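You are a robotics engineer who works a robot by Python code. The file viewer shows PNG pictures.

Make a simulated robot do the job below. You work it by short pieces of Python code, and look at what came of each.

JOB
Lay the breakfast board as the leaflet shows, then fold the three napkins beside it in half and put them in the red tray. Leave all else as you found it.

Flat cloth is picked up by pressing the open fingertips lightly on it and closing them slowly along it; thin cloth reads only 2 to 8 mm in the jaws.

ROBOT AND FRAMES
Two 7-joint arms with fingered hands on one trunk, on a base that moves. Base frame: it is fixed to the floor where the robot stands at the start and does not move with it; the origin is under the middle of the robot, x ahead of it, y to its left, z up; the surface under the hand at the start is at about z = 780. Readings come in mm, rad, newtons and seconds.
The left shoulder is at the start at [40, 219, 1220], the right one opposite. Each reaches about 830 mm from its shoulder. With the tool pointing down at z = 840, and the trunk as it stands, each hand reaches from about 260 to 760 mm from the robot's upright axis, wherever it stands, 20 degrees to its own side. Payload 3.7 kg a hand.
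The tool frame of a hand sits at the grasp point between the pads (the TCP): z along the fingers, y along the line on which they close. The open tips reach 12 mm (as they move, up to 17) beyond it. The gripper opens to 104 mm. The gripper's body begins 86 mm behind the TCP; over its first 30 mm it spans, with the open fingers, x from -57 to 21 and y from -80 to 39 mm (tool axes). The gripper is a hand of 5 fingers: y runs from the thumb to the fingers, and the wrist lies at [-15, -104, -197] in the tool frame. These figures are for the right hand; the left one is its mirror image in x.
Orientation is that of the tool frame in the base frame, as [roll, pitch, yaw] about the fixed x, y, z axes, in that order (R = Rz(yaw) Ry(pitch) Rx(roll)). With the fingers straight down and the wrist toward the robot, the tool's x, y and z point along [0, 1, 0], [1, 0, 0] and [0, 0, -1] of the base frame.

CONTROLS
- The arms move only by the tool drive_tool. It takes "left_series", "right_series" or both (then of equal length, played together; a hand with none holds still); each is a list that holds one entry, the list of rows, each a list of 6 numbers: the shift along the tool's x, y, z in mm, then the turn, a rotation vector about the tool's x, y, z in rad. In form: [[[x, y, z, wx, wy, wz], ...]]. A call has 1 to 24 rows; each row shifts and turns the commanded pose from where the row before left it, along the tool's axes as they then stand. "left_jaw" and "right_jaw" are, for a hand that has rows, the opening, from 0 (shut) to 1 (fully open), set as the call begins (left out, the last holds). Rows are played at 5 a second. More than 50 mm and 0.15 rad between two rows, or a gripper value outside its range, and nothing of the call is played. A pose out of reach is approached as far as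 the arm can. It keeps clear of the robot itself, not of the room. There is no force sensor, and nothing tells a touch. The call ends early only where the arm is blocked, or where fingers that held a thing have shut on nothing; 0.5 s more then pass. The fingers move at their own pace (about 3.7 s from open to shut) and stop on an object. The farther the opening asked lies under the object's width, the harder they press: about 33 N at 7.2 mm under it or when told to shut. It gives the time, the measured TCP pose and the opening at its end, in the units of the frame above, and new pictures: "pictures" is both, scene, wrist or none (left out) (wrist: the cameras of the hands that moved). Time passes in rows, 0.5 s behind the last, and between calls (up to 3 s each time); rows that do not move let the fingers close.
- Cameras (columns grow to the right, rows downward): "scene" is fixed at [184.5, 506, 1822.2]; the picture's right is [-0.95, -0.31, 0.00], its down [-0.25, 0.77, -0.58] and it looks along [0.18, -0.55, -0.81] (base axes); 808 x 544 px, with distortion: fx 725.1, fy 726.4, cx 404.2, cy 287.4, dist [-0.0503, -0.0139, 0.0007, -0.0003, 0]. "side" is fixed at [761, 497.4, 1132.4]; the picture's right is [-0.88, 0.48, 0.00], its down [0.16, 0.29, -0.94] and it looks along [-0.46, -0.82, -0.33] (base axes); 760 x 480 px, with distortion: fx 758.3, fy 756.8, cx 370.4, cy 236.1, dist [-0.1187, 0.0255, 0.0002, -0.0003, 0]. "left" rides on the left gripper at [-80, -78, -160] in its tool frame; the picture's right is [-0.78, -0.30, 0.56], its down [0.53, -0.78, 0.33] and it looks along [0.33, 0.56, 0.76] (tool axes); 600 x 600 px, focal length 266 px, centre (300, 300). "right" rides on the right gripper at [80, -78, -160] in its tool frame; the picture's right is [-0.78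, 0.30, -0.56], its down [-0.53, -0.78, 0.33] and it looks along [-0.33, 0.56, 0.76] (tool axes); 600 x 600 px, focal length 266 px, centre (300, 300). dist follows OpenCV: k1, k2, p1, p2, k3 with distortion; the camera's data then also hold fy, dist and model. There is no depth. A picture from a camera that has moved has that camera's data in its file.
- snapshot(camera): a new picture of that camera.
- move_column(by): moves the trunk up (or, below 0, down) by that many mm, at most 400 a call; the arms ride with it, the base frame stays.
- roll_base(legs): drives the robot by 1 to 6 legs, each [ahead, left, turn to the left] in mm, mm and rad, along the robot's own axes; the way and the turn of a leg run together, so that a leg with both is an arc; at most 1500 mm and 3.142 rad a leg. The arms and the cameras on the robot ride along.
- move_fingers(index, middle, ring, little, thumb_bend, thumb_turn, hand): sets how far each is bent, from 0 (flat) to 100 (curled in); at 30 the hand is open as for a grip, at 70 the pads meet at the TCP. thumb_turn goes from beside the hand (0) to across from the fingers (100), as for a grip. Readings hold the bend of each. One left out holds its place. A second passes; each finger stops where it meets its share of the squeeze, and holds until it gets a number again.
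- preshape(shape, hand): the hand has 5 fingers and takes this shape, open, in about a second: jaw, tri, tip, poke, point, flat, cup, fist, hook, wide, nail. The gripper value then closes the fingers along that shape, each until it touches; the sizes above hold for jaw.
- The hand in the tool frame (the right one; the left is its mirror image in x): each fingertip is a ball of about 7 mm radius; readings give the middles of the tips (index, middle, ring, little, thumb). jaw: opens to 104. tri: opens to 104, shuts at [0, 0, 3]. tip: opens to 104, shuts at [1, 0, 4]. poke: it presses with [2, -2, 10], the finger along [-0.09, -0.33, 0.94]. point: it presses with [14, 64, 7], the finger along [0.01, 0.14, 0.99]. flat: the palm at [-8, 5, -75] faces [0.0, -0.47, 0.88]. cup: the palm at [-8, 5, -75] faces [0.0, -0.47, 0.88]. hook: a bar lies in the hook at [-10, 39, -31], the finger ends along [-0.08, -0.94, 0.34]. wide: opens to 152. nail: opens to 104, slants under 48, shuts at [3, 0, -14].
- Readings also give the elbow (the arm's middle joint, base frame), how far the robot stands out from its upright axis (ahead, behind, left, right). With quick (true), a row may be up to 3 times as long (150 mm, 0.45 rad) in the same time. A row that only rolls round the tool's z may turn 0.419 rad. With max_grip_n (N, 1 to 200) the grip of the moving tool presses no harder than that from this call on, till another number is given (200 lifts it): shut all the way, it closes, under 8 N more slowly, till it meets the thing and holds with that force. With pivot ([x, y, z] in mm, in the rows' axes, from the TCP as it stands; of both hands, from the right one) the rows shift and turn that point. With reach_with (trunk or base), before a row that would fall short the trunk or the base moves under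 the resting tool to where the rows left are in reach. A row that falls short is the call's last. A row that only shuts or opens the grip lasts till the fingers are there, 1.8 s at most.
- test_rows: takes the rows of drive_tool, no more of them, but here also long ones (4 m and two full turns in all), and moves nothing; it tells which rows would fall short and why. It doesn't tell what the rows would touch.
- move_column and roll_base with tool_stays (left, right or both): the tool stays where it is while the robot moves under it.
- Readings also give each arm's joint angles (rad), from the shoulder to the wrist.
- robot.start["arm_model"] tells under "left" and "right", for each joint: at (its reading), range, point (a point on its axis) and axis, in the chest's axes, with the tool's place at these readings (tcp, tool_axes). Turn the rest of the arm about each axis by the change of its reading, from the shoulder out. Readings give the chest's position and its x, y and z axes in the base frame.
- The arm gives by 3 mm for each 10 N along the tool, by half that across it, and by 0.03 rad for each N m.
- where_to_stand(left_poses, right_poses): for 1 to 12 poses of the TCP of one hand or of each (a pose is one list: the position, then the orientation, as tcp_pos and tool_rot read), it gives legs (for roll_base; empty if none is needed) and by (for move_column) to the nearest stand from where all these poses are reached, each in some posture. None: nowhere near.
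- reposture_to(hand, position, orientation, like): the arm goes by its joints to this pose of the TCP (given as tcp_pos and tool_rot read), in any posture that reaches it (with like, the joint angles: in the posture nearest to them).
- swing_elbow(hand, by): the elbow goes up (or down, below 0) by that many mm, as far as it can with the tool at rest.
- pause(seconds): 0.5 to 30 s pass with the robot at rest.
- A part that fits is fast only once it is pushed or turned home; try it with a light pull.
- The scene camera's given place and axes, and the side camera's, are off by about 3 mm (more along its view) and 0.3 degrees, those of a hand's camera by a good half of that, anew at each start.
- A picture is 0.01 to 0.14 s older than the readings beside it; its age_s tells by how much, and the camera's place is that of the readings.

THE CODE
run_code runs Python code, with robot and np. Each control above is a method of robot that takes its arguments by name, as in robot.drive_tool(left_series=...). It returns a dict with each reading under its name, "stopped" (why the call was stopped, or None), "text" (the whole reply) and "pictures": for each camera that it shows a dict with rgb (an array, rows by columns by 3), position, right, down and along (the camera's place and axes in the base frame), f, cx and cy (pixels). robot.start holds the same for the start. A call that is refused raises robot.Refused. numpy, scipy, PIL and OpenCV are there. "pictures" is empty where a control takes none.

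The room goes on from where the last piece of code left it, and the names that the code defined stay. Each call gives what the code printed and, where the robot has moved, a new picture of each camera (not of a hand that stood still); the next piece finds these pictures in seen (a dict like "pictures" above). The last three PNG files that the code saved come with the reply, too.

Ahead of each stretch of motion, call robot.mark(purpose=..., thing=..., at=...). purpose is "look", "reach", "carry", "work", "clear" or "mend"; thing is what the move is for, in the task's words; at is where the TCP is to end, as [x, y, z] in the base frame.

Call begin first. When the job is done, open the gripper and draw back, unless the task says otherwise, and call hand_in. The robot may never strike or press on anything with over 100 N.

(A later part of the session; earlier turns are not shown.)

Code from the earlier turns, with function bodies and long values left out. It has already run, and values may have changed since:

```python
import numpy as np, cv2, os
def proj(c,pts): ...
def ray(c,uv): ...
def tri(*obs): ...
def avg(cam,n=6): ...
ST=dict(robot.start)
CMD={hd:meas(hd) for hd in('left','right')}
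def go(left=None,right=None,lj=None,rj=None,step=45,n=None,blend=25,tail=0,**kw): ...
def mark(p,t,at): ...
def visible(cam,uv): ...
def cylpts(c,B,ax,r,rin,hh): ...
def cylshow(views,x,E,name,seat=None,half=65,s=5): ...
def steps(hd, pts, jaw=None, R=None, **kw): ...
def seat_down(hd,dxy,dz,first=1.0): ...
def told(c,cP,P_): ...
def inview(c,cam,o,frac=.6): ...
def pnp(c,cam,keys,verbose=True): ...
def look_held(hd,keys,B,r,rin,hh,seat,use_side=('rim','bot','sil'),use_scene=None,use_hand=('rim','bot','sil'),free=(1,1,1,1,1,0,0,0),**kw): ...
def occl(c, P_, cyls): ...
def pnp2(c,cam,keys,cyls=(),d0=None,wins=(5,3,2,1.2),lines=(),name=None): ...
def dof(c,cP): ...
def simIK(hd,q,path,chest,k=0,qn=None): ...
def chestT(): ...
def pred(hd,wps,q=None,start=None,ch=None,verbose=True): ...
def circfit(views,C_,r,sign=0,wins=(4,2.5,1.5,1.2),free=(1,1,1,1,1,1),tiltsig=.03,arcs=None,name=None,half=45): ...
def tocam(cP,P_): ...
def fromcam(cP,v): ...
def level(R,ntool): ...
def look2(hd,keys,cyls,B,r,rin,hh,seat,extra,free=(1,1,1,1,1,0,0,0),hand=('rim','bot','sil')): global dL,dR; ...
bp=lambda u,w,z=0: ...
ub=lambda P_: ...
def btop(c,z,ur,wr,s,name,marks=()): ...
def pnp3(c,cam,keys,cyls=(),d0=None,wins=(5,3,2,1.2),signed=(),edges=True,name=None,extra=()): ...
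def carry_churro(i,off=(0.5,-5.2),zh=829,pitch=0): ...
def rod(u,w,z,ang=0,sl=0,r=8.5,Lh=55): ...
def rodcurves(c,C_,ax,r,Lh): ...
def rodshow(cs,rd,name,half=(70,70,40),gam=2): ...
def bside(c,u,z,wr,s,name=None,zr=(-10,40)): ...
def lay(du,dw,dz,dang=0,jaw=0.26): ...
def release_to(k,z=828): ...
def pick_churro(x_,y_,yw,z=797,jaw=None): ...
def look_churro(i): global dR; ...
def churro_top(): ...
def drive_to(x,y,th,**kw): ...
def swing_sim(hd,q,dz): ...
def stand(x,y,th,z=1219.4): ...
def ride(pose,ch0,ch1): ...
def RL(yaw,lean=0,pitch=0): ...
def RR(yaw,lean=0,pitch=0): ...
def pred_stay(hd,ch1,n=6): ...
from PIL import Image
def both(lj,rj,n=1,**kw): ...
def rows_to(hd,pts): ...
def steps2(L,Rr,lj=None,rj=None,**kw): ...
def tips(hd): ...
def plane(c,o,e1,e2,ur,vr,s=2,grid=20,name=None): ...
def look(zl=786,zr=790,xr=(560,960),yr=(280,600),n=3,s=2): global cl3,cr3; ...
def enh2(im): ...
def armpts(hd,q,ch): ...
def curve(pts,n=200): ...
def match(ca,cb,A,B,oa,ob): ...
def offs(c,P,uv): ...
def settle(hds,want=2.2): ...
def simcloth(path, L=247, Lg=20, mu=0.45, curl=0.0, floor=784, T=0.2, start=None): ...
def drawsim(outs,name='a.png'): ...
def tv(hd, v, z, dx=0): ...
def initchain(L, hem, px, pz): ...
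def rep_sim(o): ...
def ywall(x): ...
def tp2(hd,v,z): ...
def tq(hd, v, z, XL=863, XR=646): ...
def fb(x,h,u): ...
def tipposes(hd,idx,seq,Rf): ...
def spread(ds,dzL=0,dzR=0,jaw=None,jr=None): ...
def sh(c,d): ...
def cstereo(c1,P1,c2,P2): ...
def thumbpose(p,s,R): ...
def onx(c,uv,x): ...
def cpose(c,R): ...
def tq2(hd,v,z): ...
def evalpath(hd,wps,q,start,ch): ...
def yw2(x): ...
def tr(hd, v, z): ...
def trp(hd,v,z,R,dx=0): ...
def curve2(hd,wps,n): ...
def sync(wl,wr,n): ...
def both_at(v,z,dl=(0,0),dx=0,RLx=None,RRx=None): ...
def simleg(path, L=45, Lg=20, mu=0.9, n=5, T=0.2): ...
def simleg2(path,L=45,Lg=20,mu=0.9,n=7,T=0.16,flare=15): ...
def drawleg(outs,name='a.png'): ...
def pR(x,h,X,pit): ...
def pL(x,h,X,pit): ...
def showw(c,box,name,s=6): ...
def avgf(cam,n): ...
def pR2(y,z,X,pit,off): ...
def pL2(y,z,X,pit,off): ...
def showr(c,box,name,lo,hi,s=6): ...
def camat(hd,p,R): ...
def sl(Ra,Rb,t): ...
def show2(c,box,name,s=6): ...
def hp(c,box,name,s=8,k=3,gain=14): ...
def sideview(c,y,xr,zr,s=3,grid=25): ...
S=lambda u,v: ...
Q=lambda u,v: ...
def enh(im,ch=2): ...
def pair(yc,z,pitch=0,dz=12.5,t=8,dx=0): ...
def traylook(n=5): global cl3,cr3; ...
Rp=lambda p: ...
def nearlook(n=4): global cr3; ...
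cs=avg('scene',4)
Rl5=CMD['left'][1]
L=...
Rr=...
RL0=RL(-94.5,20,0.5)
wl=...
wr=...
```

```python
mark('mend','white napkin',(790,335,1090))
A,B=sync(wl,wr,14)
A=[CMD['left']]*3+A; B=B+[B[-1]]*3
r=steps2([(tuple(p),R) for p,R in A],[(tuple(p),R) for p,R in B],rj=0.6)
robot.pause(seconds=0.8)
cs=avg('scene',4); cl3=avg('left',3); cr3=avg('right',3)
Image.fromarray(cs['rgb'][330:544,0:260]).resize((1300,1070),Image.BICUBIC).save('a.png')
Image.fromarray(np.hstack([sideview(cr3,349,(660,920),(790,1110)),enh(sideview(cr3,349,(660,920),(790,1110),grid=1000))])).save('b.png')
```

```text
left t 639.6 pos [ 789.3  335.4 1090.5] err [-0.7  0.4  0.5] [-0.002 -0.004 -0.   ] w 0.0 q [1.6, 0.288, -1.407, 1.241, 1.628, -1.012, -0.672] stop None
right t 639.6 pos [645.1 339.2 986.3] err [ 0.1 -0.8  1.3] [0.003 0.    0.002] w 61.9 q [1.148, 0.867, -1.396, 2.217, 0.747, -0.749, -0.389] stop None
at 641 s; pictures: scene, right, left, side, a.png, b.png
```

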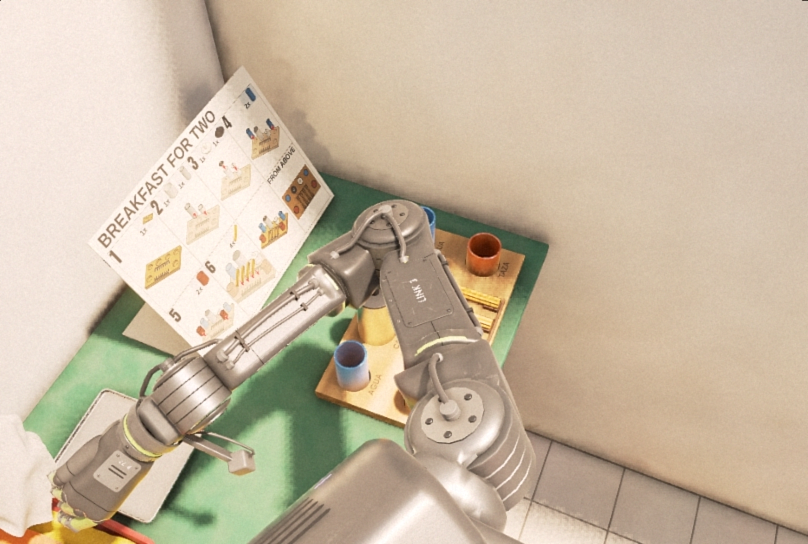

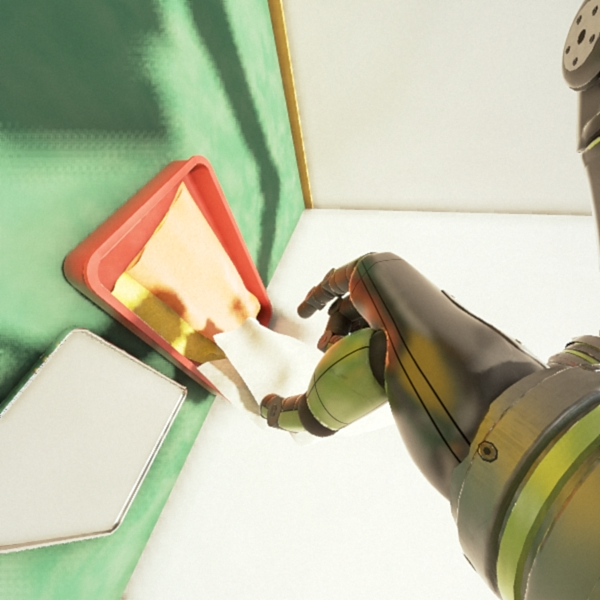

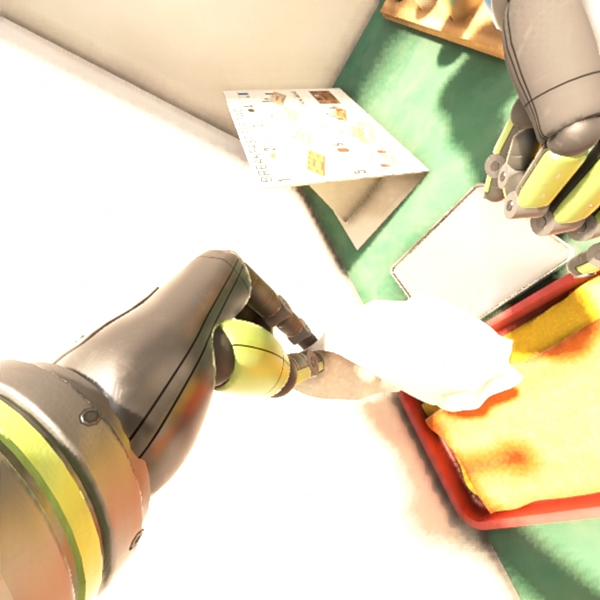

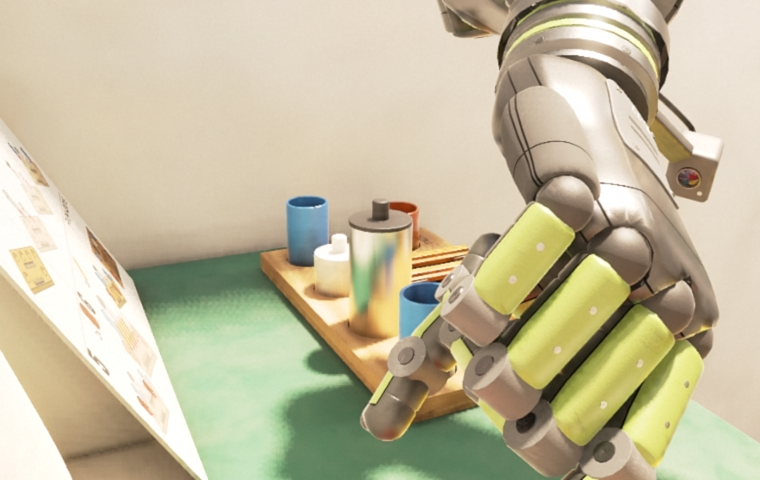

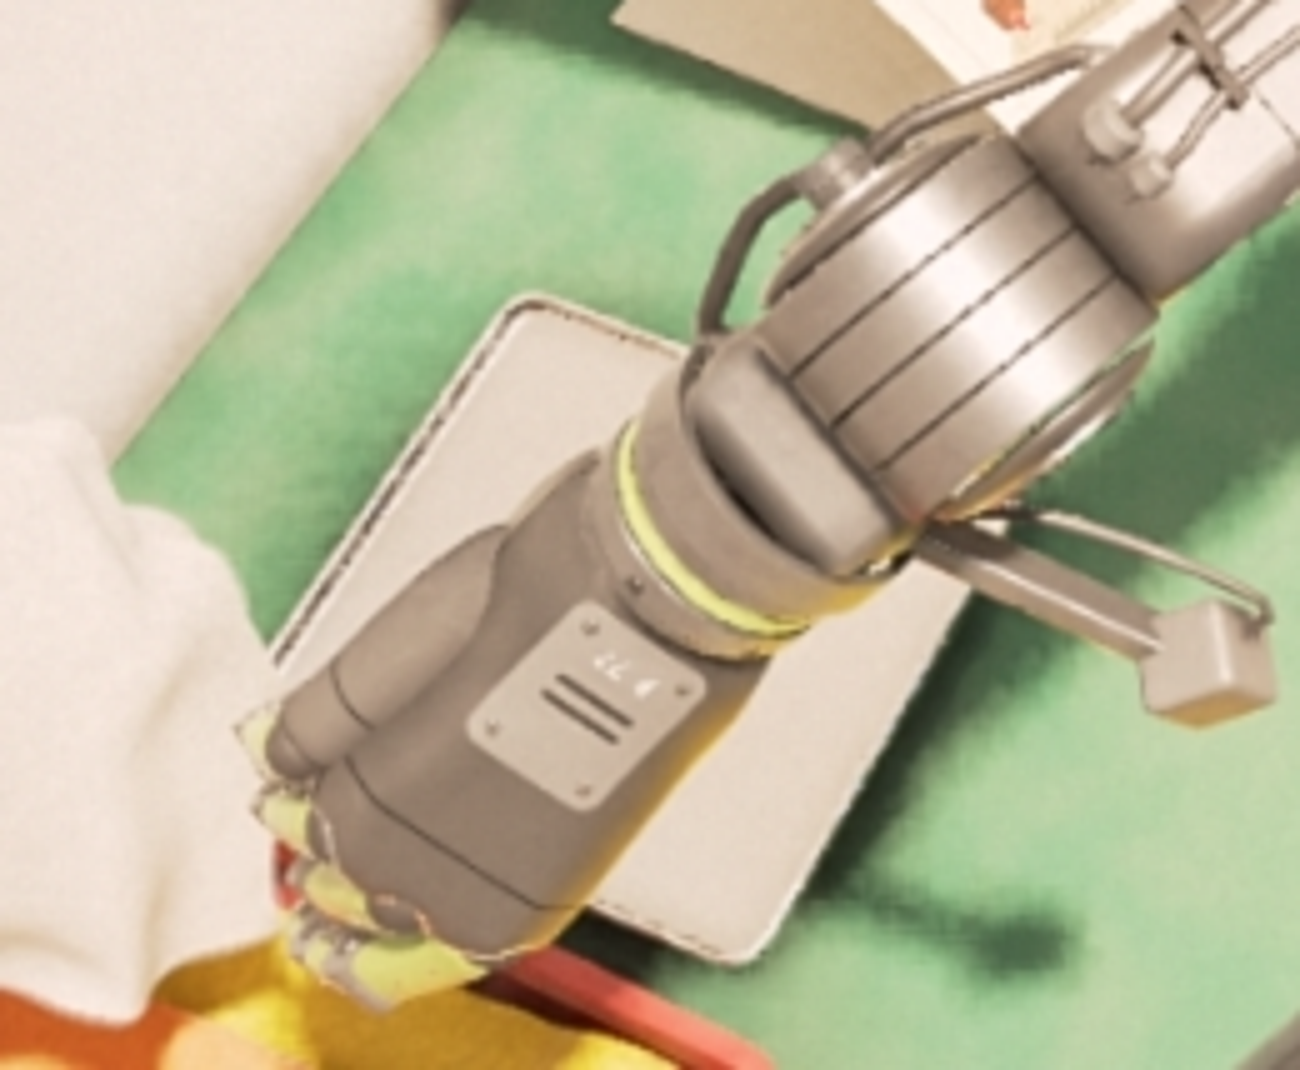

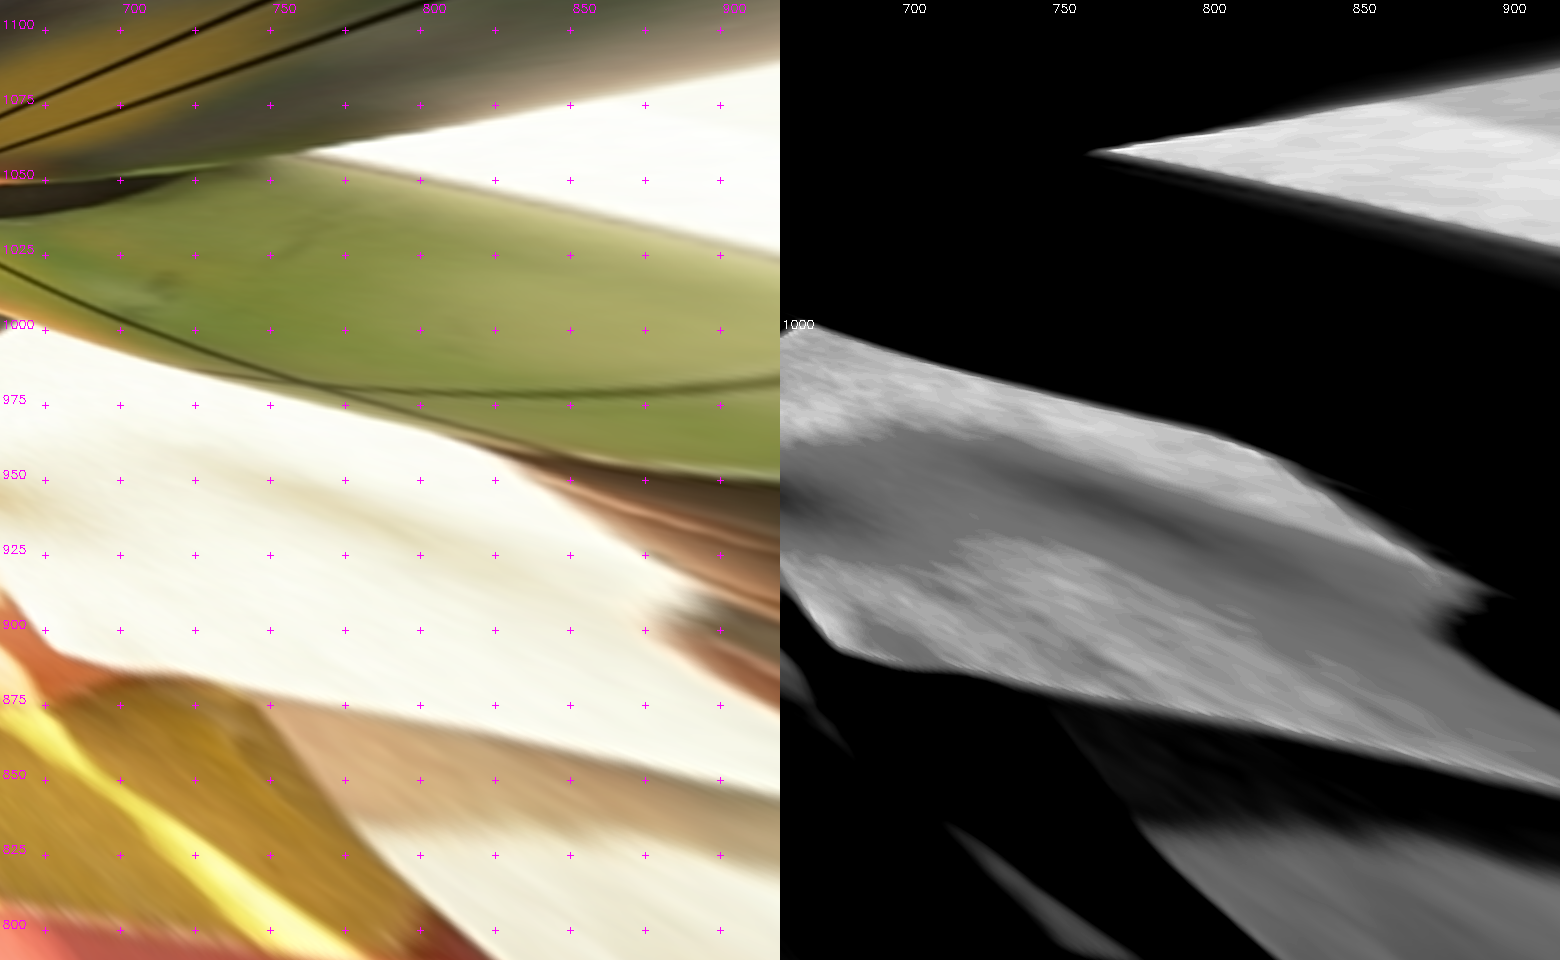

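```python
cl3=avg('left',6); cr3=avg('right',6)
def dual(c,box,s):
    im=c['rgb'][box[1]:box[3],box[0]:box[2]]
    a=np.array(Image.fromarray(im).resize(((box[2]-box[0])*s,(box[3]-box[1])*s),Image.BICUBIC))
    return a,enh(a)
a,b=dual(cr3,(180,300,400,460),5); Image.fromarray(np.vstack([a,b])).save('a.png')
a,b=dual(cl3,(300,280,540,430),5); Image.fromarray(np.vstack([a,b])).save('b.png')
print(cl3['position'],cr3['position'])
```

```text
[ 665.6  423.8 1212.1] [ 470.3  274.6 1042.5]
at 642 s; pictures: a.png, b.png
```

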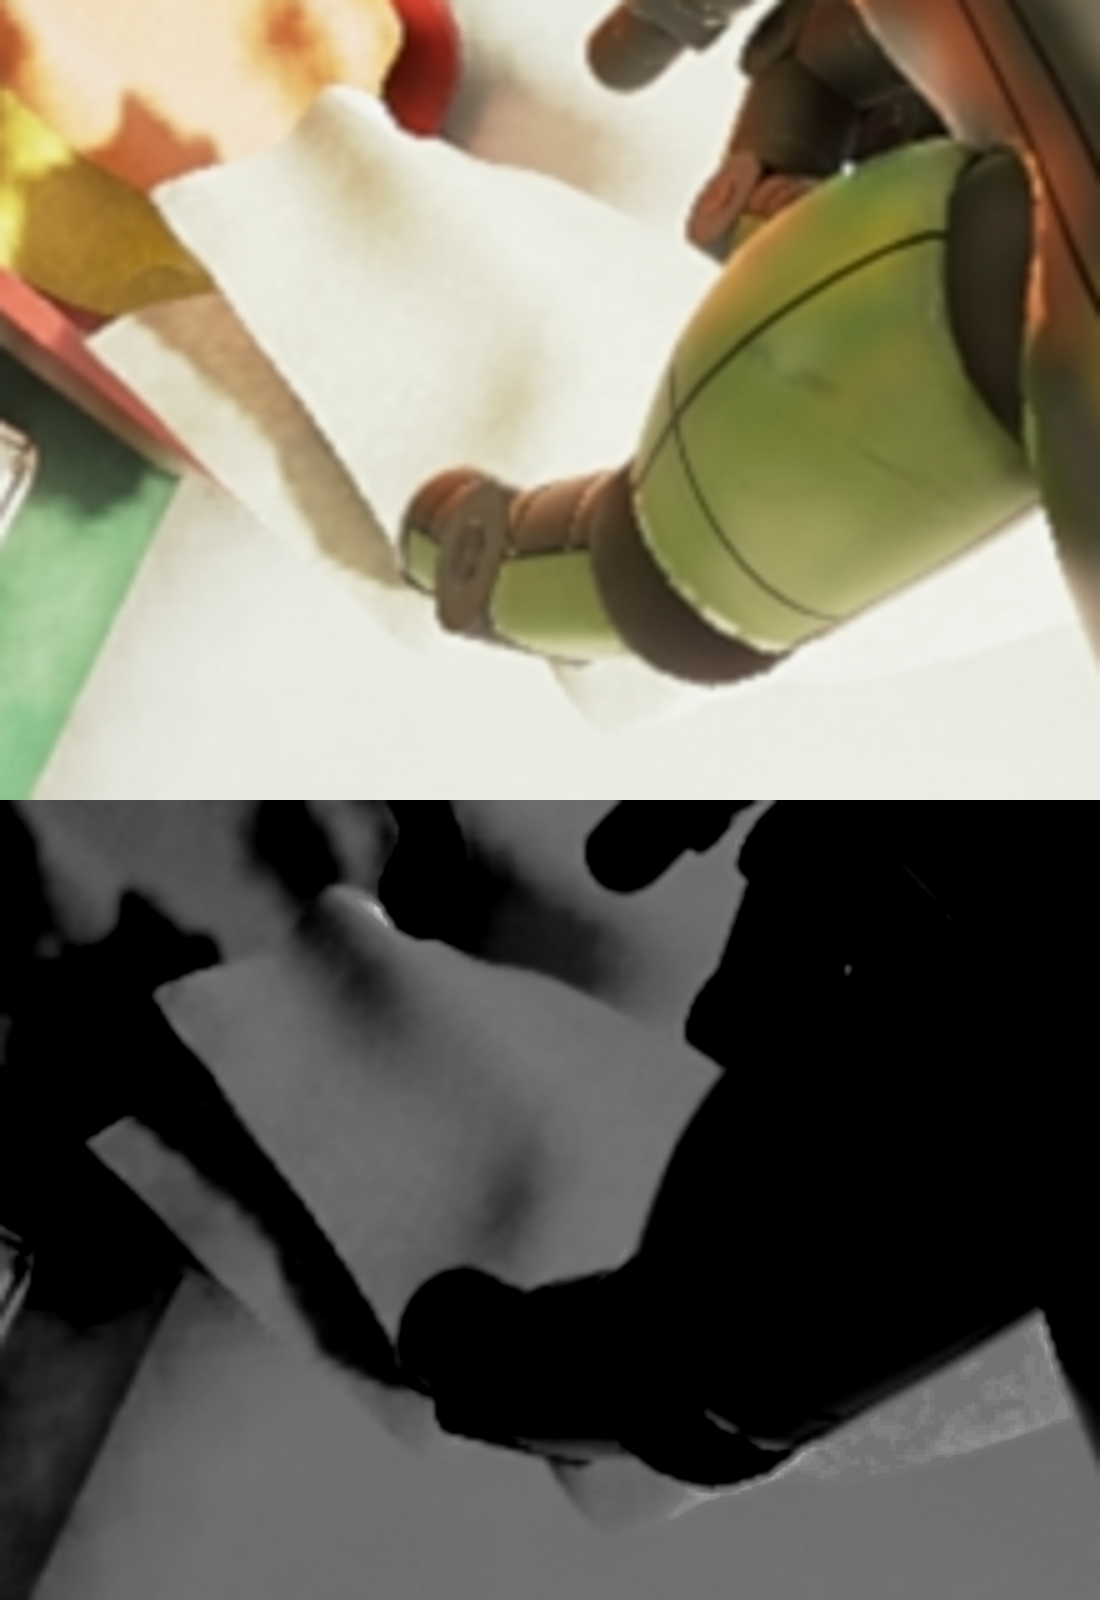

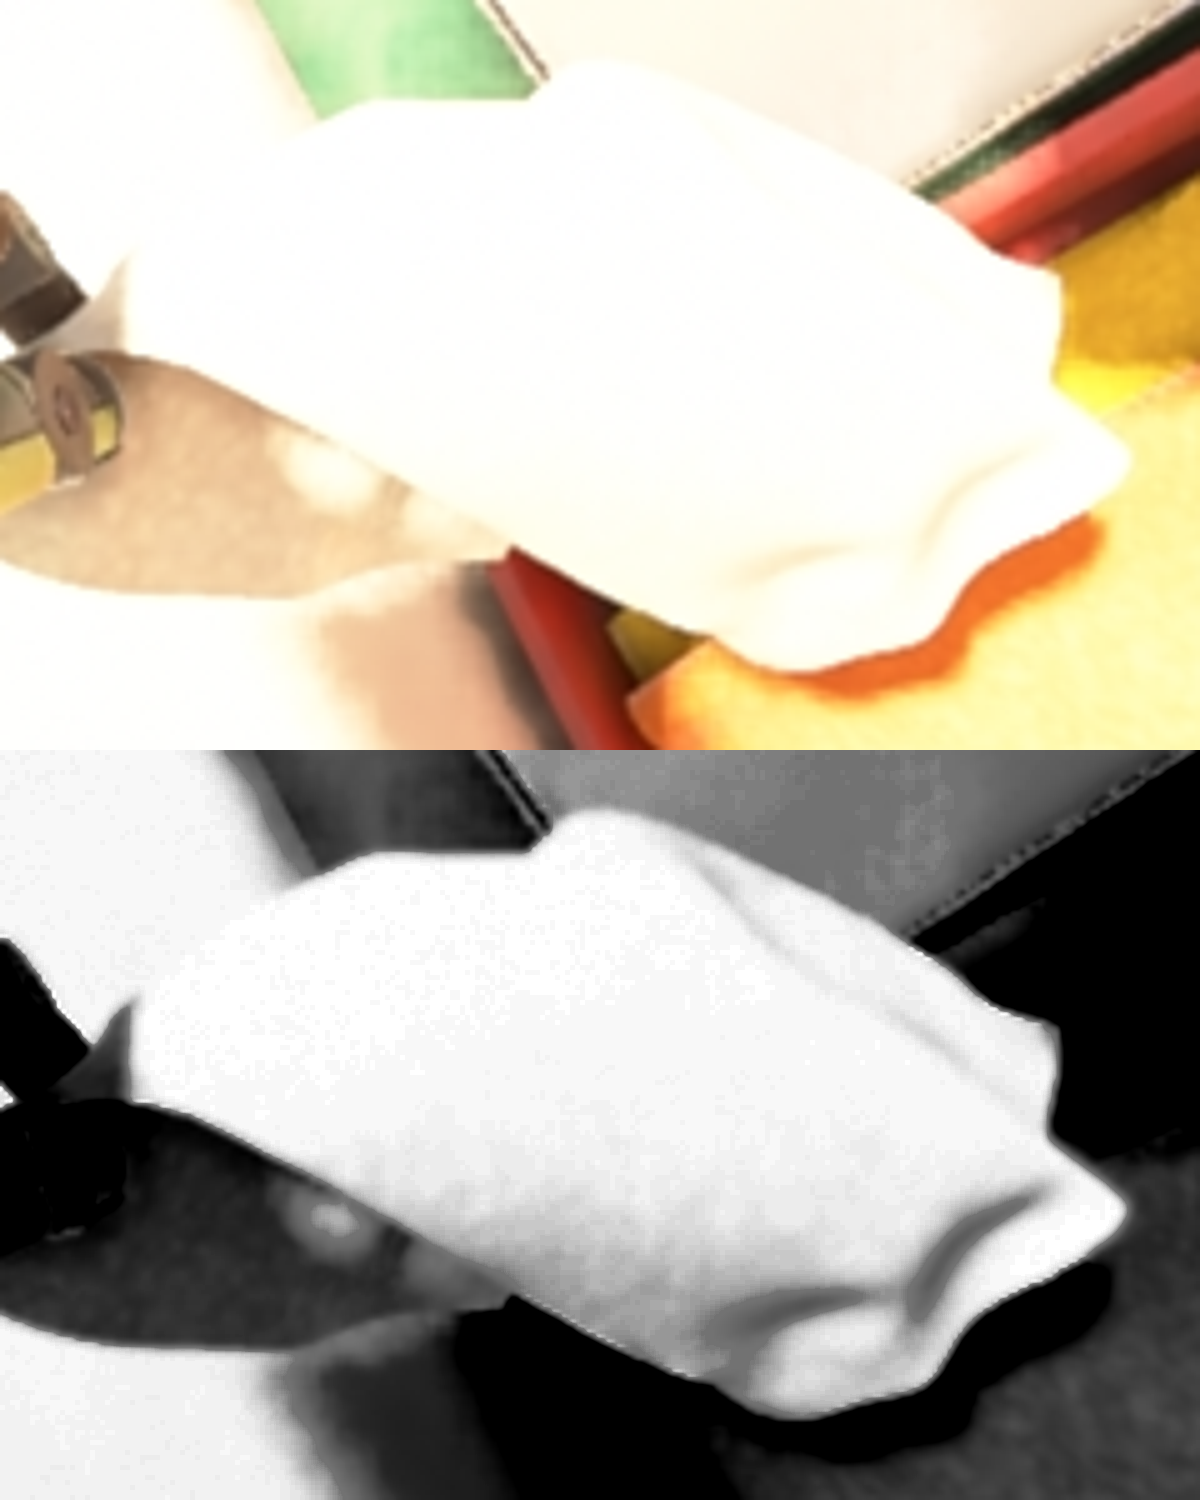

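```python
crs=dict(cr3); crs['position']=np.array(cr3['position'])-np.array([5,7,5.5])
cls=dict(cl3); cls['position']=np.array(cl3['position'])+np.array([0,7,0])
Q=lambda u,v:(180+u/5-0.5,300+v/5-0.5); P=lambda u,v:(300+u/5-0.5,280+v/5-0.5); S=lambda u,v:(u/5-0.5,330+v/5-0.5)
Rp_={'topcorner':Q(152,192),'bump':Q(335,85),'botcorner':Q(85,343),'b2':Q(440,140),'b3':Q(540,170),'far':Q(605,730)}
Lp_={'c1':P(1060,277),'c2':P(1130,460),'c3':P(930,640),'c4':P(800,672),'c5':P(600,60),'c6':P(375,100)}
Sp_={'s1':S(135,1025),'s2':S(60,420),'s3':S(215,545)}
for a,ua in Rp_.items():
    for b,ub in Lp_.items():
        p,e=tri((crs,ua),(cls,ub))
        if max(e)<5: print(a,b,p,e,'scene',(proj(cs,p)[0]-[0,330]+.5)*5//1,'d',np.linalg.norm(p-[790,343,1086]).round())
    for b,ub in Sp_.items():
        p,e=tri((crs,ua),(cs,ub))
        if max(e)<6: print(a,b,p,e,'left',(proj(cls,p)[0]-[300,280]+.5)*5//1,'d',np.linalg.norm(p-[790,343,1086]).round())
```

```text
topcorner c1 [727.9 357.1 847.4] [0.2, 0.3] scene [299. 950.] d 247.0
topcorner c3 [831.8 396.2 770.3] [2.5, 3.8] scene [  29. 1045.] d 323.0
topcorner s1 [790.9 381.3 799.4] [2.3, 2.4] left [965. 512.] d 289.0
bump c2 [737.  396.8 875.9] [0.3, 0.5] scene [ 146. 1045.] d 223.0
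bump s1 [740.1 395.6 876.4] [2.5, 2.4] left [1111.  464.] d 222.0
b2 c1 [713.8 374.6 920.7] [2.5, 4.0] scene [197. 939.] d 185.0
b2 c3 [786.3 408.7 885.5] [0.6, 1.1] scene [ -52. 1014.] d 211.0
b2 s1 [729.6 391.3 907.4] [5.9, 5.5] left [1095.  415.] d 195.0
b3 c1 [711.9 375.6 944. ] [1.3, 2.1] scene [162. 915.] d 165.0
b3 c4 [798.9 407.9 913.7] [2.7, 4.8] scene [-141.  961.] d 184.0
far c6 [778.  280.5 974.6] [0.0, 0.0] scene [108. 451.] d 128.0
far s2 [796.8 278.9 971.7] [2.6, 2.0] left [324. 152.] d 131.0
at 642 s; pictures: none, as the robot has not moved
```

```python
print('left rot'); 
for tgt in ([740,370,1190.],[720,390,1190.],[700,380,1190.]):
    pred('left',[(np.array(tgt),RL(-139.5,20,0.5))])
print('right')
for yaw,lean in ((135,100),(135,90),(125,100),(145,100)):
    R=RR(yaw,lean,0); p=np.array([690,440,968.])
    print(yaw,lean,'z',R[:,2].round(2),'y',R[:,1].round(2),'cam',(p+R@[80,-78,-160]).round(),'wrist',(p+R@[-15,-104,-197]).round())
    pred('right',[(p-R[:,2]*70,R),(p,R)])
```

```text
left rot
[ 740.  370. 1190.] q [ 1.7   0.2  -1.18  0.9   2.06 -1.62 -1.54] elb [ 594.  670. 1267.] ey 670.0 698.0 ez 1231.0 margin j6 0.39 res 0.0
[ 720.  390. 1190.] q [ 1.68  0.31 -1.17  1.1   2.08 -1.59 -1.46] elb [ 594.  704. 1259.] ey 695.0 711.0 ez 1231.0 margin j6 0.42 res 0.0
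[ 700.  380. 1190.] q [ 1.67  0.32 -1.17  1.19  2.08 -1.55 -1.39] elb [ 593.  708. 1257.] ey 695.0 713.0 ez 1231.0 margin j6 0.46 res 0.0
right
135 100 z [0.7  0.7  0.17] y [-0.71  0.71  0.  ] cam [644. 283. 861.] wrist [625. 227. 949.]
[641. 391. 956.] q [ 1.01  0.74 -1.7   1.54  0.25  0.9  -0.92] elb [ 384.   13. 1085.] ey -29.0 13.0 ez 1085.0 margin j4 0.30 res 0.0
[690. 440. 968.] q [ 1.06  0.56 -1.69  1.38  0.27  0.86 -0.86] elb [ 426.   56. 1080.] ey 13.0 56.0 ez 1080.0 margin j3 0.86 res 0.0
135 90 z [ 0.71  0.71 -0.  ] y [-0.71  0.71  0.  ] cam [632. 272. 888.] wrist [624. 227. 983.]
[641. 391. 968.] q [ 1.33  0.76 -2.03  1.67  0.45  0.78 -0.91] elb [ 408.    4. 1151.] ey -31.0 4.0 ez 1127.0 margin j4 0.30 res 0.0
[690. 440. 968.] q [ 1.32  0.56 -1.98  1.48  0.5   0.77 -0.86] elb [ 450.   51. 1140.] ey 4.0 51.0 ez 1140.0 margin j3 0.54 res 0.0
125 100 z [0.81 0.56 0.17] y [-0.57  0.82  0.  ] cam [617. 294. 861.] wrist [589. 242. 949.]
[634. 400. 956.] q [ 0.69  0.77 -1.33  1.71  0.06  0.63 -0.88] elb [ 330.   13. 1035.] ey -24.0 13.0 ez 1035.0 margin j4 0.29 res 0.0
[690. 440. 968.] q [ 0.81  0.6  -1.36  1.54  0.05  0.6  -0.81] elb [ 381.   51. 1032.] ey 13.0 51.0 ez 1032.0 margin j4 0.80 res 0.0
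145 100 z [0.56 0.81 0.17] y [-0.82  0.57  0.  ] cam [671. 278. 861.] wrist [662. 219. 949.]
[650. 384. 956.] q [ 1.24  0.61 -2.01  1.32  0.38  1.2  -0.93] elb [ 433.   38. 1122.] ey -32.0 38.0 ez 1122.0 margin j4 0.30 res 0.0
[690. 440. 968.] q [ 1.25  0.44 -1.98  1.19  0.42  1.15 -0.87] elb [ 465.   83. 1117.] ey 38.0 83.0 ez 1117.0 margin j3 0.55 res 0.0
at 642 s; pictures: none, as the robot has not moved
```

```python
mark('mend','white napkin',(697,450,970))
wl=[(np.array([760,360,1150.]),RL(-115,20,0.5)),(np.array([720,385,1195.]),RL(-139.5,20,0.5))]
wr=[(np.array([622,345,985.]),RR(108,70,0)),(np.array([612,365,962.]),RR(135,100,0))]
A,B=sync(wl,wr,16)
r=steps2([(tuple(p),R) for p,R in A],[(tuple(p),R) for p,R in B],rj=0.42)
robot.pause(seconds=1.0)
cs=avg('scene',3); cl3=avg('left',5); cr3=avg('right',5); cd=avg('side',3)
print(ST['right_elbow'],ST['left_elbow'])
a,b=dual(cl3,(300,260,560,440),4); Image.fromarray(np.vstack([a,b])).save('b.png')
a,b=dual(cr3,(150,240,420,480),4); Image.fromarray(np.hstack([a,b])).save('a.png')
```

```text
left t 645.3 pos [ 719.3  385.6 1195. ] err [-0.7  0.6  0. ] [-0.001  0.002 -0.   ] w 0.0 q [1.681, 0.297, -1.154, 1.093, 2.075, -1.597, -1.447] stop None
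right t 645.3 pos [611.9 364.8 963.1] err [-0.1 -0.2  1.1] [0.002 0.    0.004] w 43.6 q [1.045, 0.855, -1.775, 1.649, 0.279, 0.923, -0.981] stop None
[360.0, -11.0, 1104.0] [592.0, 702.1, 1262.0]
at 646 s; pictures: scene, right, left, side, b.png
```

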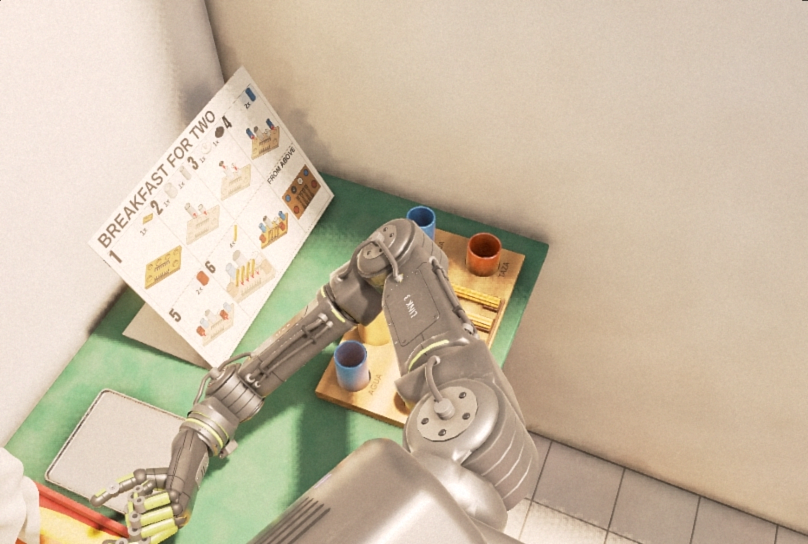

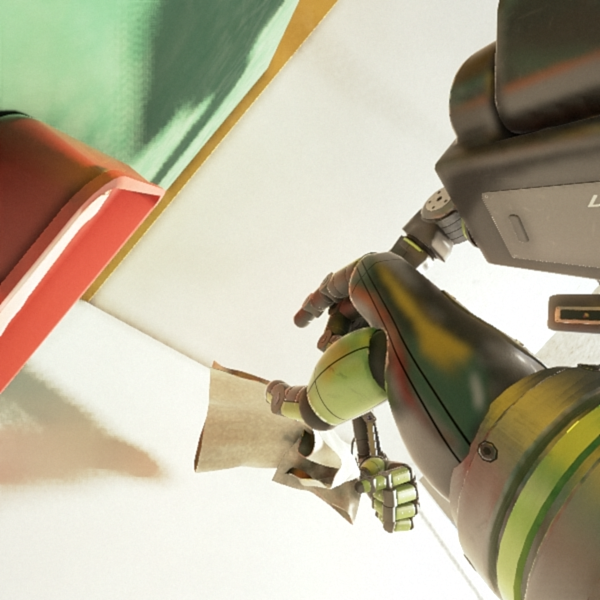

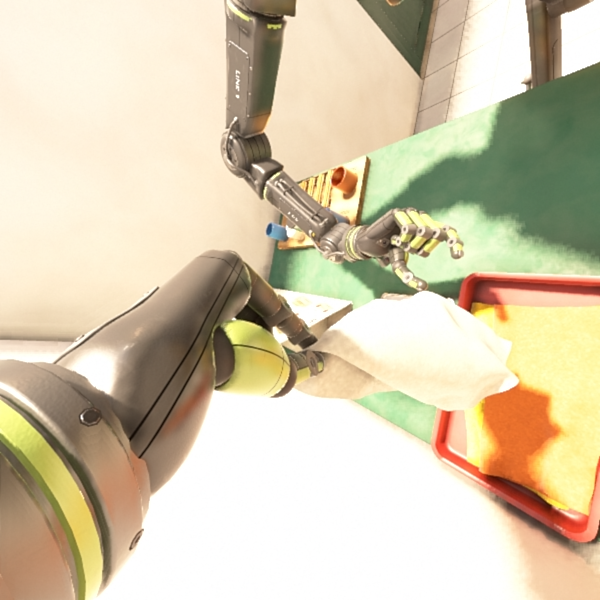

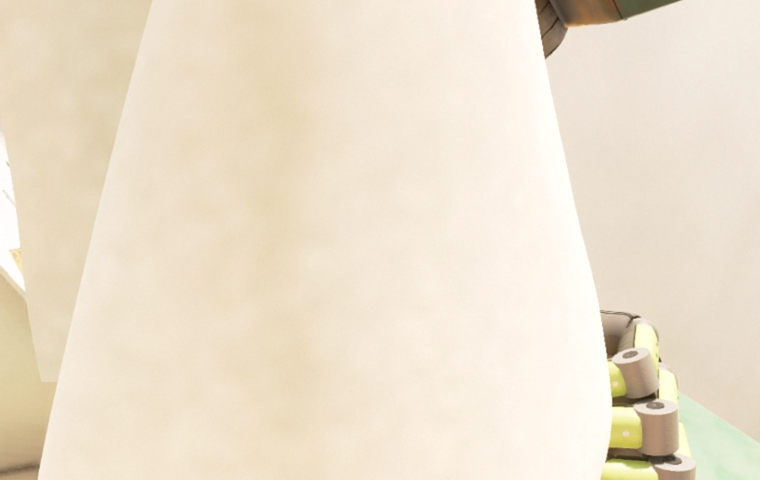

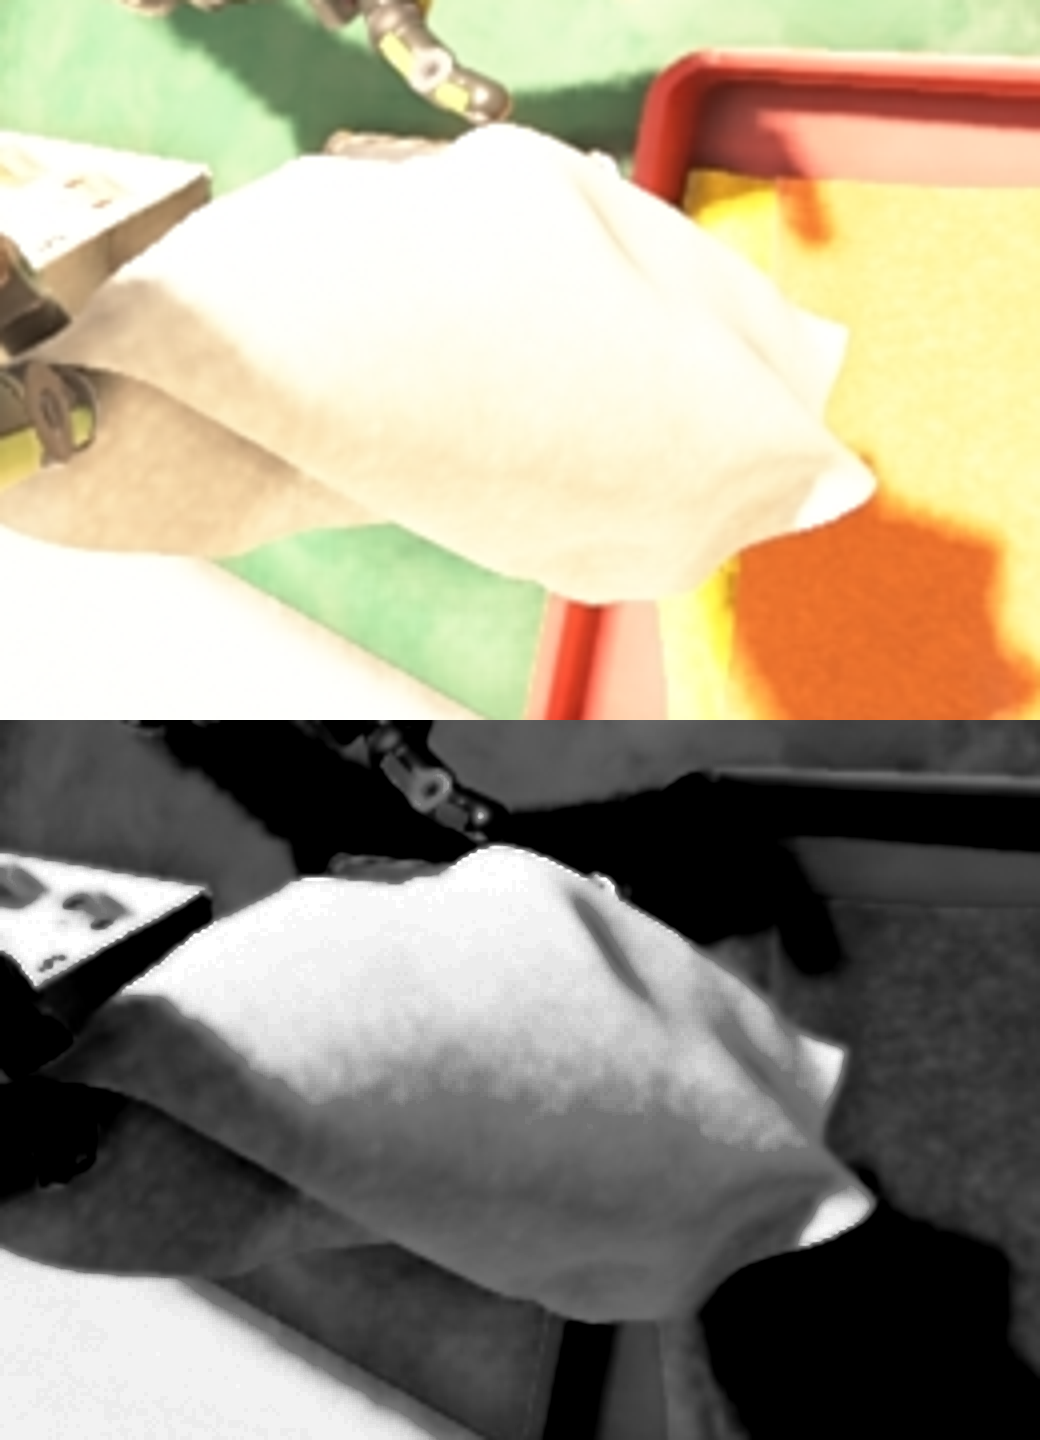

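```python
Image.fromarray(cr3['rgb'][290:530,170:410]).resize((1200,1200),Image.BICUBIC).save('a.png')
t=tips('right')
cl_r=dict(cl3); cl_r['position']=np.array(cl3['position'])+np.array([5,14,5.5])
im=np.array(Image.fromarray(cl3['rgb'][190:370,370:550]).resize((1080,1080),Image.BICUBIC))
for k in (0,4):
    u,v=(proj(cl_r,t[k])[0]-[370,190]+.5)*6; cv2.circle(im,(int(u),int(v)),32,(255,0,255),1); cv2.drawMarker(im,(int(u),int(v)),(255,0,255))
Image.fromarray(im).save('b.png')
print(tri((cr3,(214,361)),(cl_r,(300+847/4-.5,260+328/4-.5))))
```

```text
right tool [[-0.1, 29.0, 4.0], [-0.4, -29.3, 3.0]] base [[594.1, 388.0, 964.0], [634.7, 346.2, 964.0]]
(array([699.4, 454.4, 961.2]), [1.1, 1.1])
at 646 s; pictures: a.png, b.png
```

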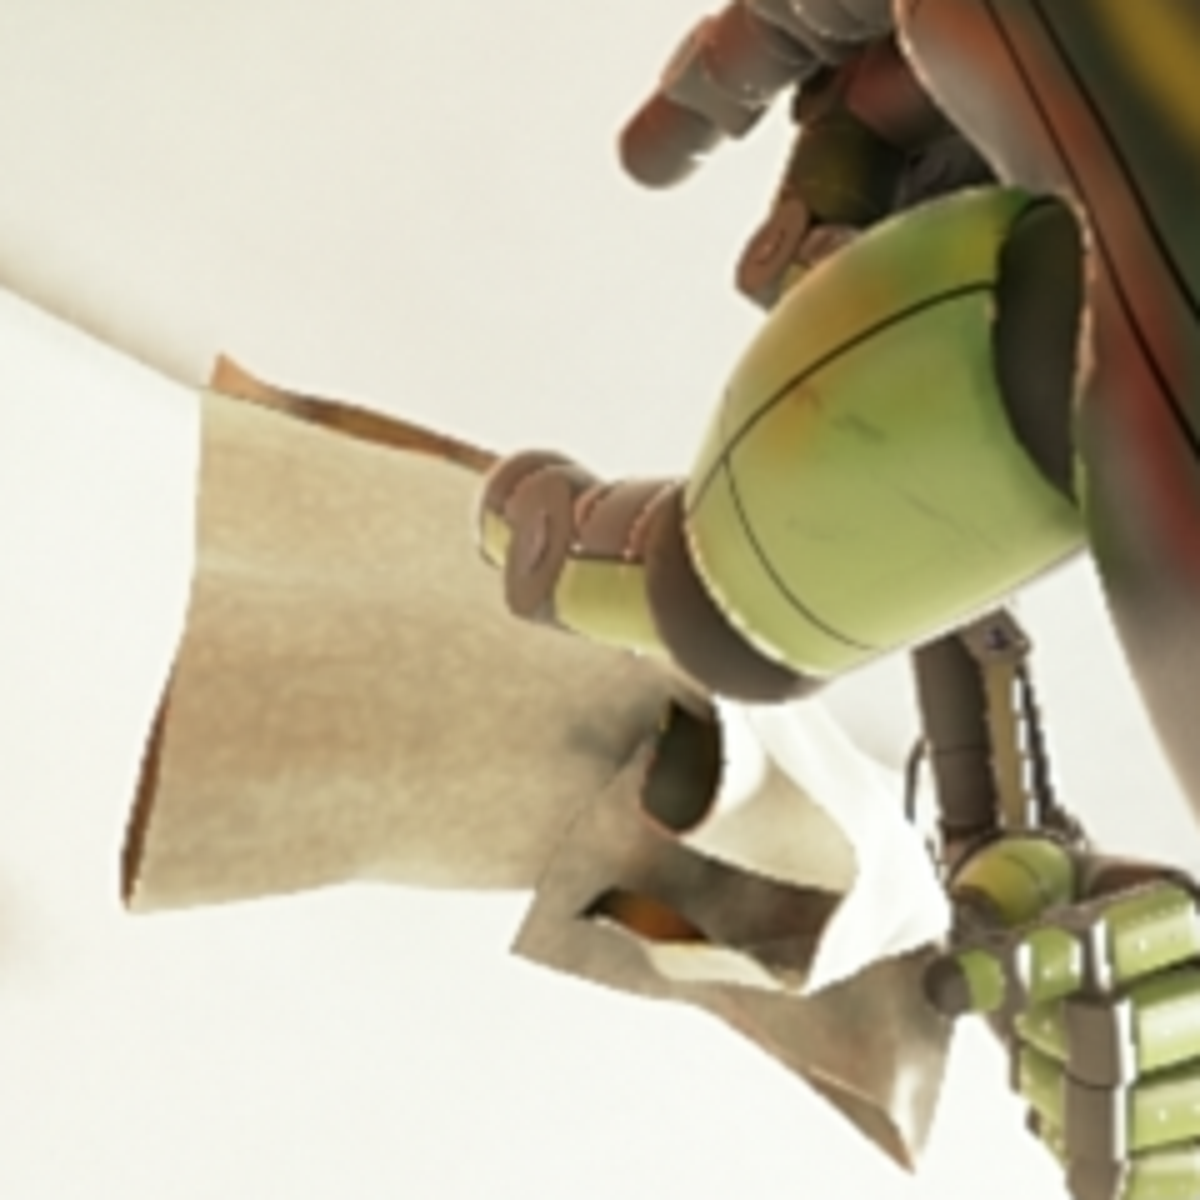

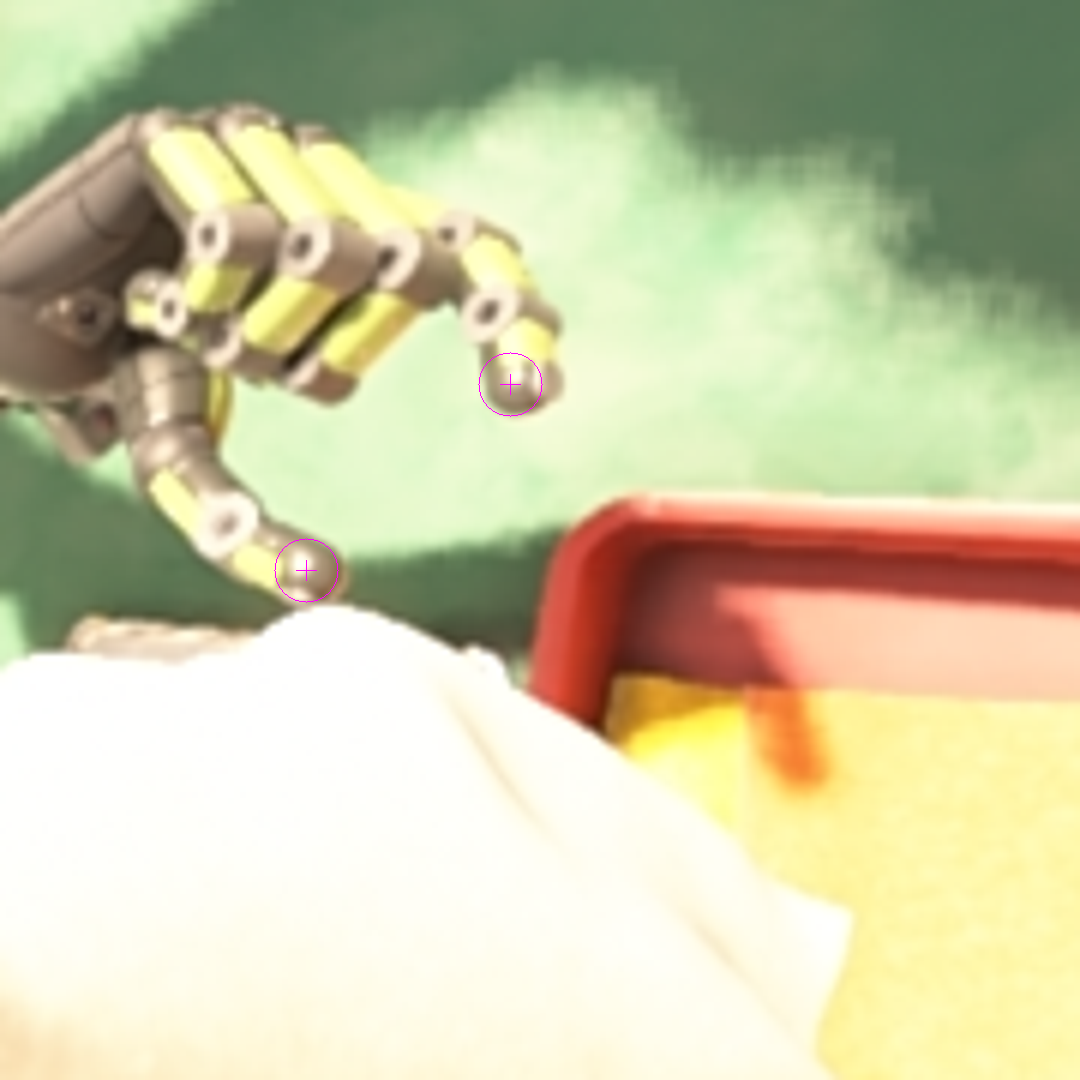

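```python
def moved(c,c_old,c_new):
    Ro=np.array([c_old['right'],c_old['down'],c_old['along']]).T; Rn=np.array([c_new['right'],c_new['down'],c_new['along']]).T
    M=Rn@Ro.T; d=dict(c)
    d['position']=np.array(c_new['position'])+M@(np.array(c['position'])-np.array(c_old['position']))
    for k in ('right','down','along'): d[k]=M@np.array(c[k])
    return d
cro=moved(crs,cls,cl_r)
N=lambda u,v:(170+u/5-.5,290+v/5-.5); Lz=lambda u,v:(300+u/4-.5,260+v/4-.5)
print('A old+left',tri((cro,Q(152,192)),(cl_r,Lz(847,328))))
for nm,uv in (('n1',N(222,355)),('n2',N(200,390)),('n3',N(130,910)),('n4',N(512,952)),('n5',N(912,1172))):
    for on,ov in (('A',Q(152,192)),('B',Q(85,343)),('bump',Q(335,85)),('far',Q(605,730))):
        p,e=tri((cr3,uv),(cro,ov))
        if max(e)<7: print(nm,on,p,e,'left',((proj(cl_r,p)[0]-[300,260]+.5)*4).round(),'d',np.linalg.norm(p-(np.array([720,385,1191])+[5,14,5.5])).round())
print(cro['position'],cr3['position'],cl_r['position'])
```

```text
A old+left (array([698. , 451.4, 952.5]), [1.2, 1.6])
n1 A [696.1 449.9 956.6] [2.5, 2.2] left [830. 318.] d 247.0
n1 B [680.2 416.8 946. ] [1.0, 0.8] left [716. 252.] d 255.0
n2 A [701.7 446.3 954.6] [4.8, 4.0] left [815. 336.] d 248.0
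n2 B [684.8 413.2 944.1] [1.1, 0.8] left [704. 266.] d 256.0
n2 bump [726.8 477.8 979.6] [5.4, 5.0] left [927. 456.] d 231.0
[ 442.44780655  575.36476411 1148.31924097] [565.6 208.2 856. ] [ 700.   549.2 1322.7]
at 646 s; pictures: none, as the robot has not moved
```

```python
def line2(c1,a1,b1,c2,a2,b2):
    n1=np.cross(ray(c1,a1)[0],ray(c1,b1)[0]); n2=np.cross(ray(c2,a2)[0],ray(c2,b2)[0])
    n1/=np.linalg.norm(n1); n2/=np.linalg.norm(n2)
    d=np.cross(n1,n2); s=np.linalg.norm(d); d/=s
    return (d if d[2]>0 else -d).round(2),round(s,2)
h,s1=line2(cr3,N(200,390),N(480,468),cro,Q(85,343),Q(290,540))
e,s2=line2(cr3,N(200,390),N(195,570),cro,Q(85,343),Q(150,310))
print(h,s1,e,s2,h@e,np.cross(e,h))
hA,s3=line2(cr3,N(222,355),N(490,455),cro,Q(152,192),Q(400,565)); print(hA,s3)
print(CMD['right'][1].round(2))
```

```text
[-0.36 -0.16  0.92] 0.95 [0.75 0.33 0.57] 0.87 0.20159999999999995 [ 0.3948 -0.8952 -0.0012]
[-0.4  -0.4   0.82] 0.92
[[ 0.12 -0.71  0.7 ]
 [ 0.12  0.71  0.7 ]
 [-0.98  0.    0.17]]
at 646 s; pictures: none, as the robot has not moved
```

```python
Rg=RR(114,100,0); pg=np.array([687.4,414.4,965.])
mark('reach','white napkin',pg)
c_prev=cr3
r=go(right=[(pg-Rg[:,2]*55,Rg),(pg-Rg[:,2]*32,Rg)],rj=0.32,n=6)
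cl3=avg('left',3); cr3=avg('right',4)
im=np.array(Image.fromarray(cr3['rgb'][270:470,180:380]).resize((1200,1200),Image.BICUBIC))
Bc=np.array([684.8,413.2,944.1])
for p in (Bc,Bc+30*h,Bc+30*e,Bc+15*e+14*h,[696,450,957]):
    u,v=(proj(cr3,p)[0]-[180,270]+.5)*6; cv2.drawMarker(im,(int(u),int(v)),(255,0,255),cv2.MARKER_CROSS,14)
Image.fromarray(im).save('a.png'); print(ST['right_elbow'])
```

```text
right t 648.6 pos [658.5 401.1 959.4] err [-0.1 -0.5 -0. ] [ 0.004  0.005 -0.   ] w 33.4 q [0.752, 0.757, -1.454, 1.772, 0.567, 0.471, -1.368] stop None
[342.3, 16.2, 1043.2]
at 649 s; pictures: scene, right, side, a.png
```

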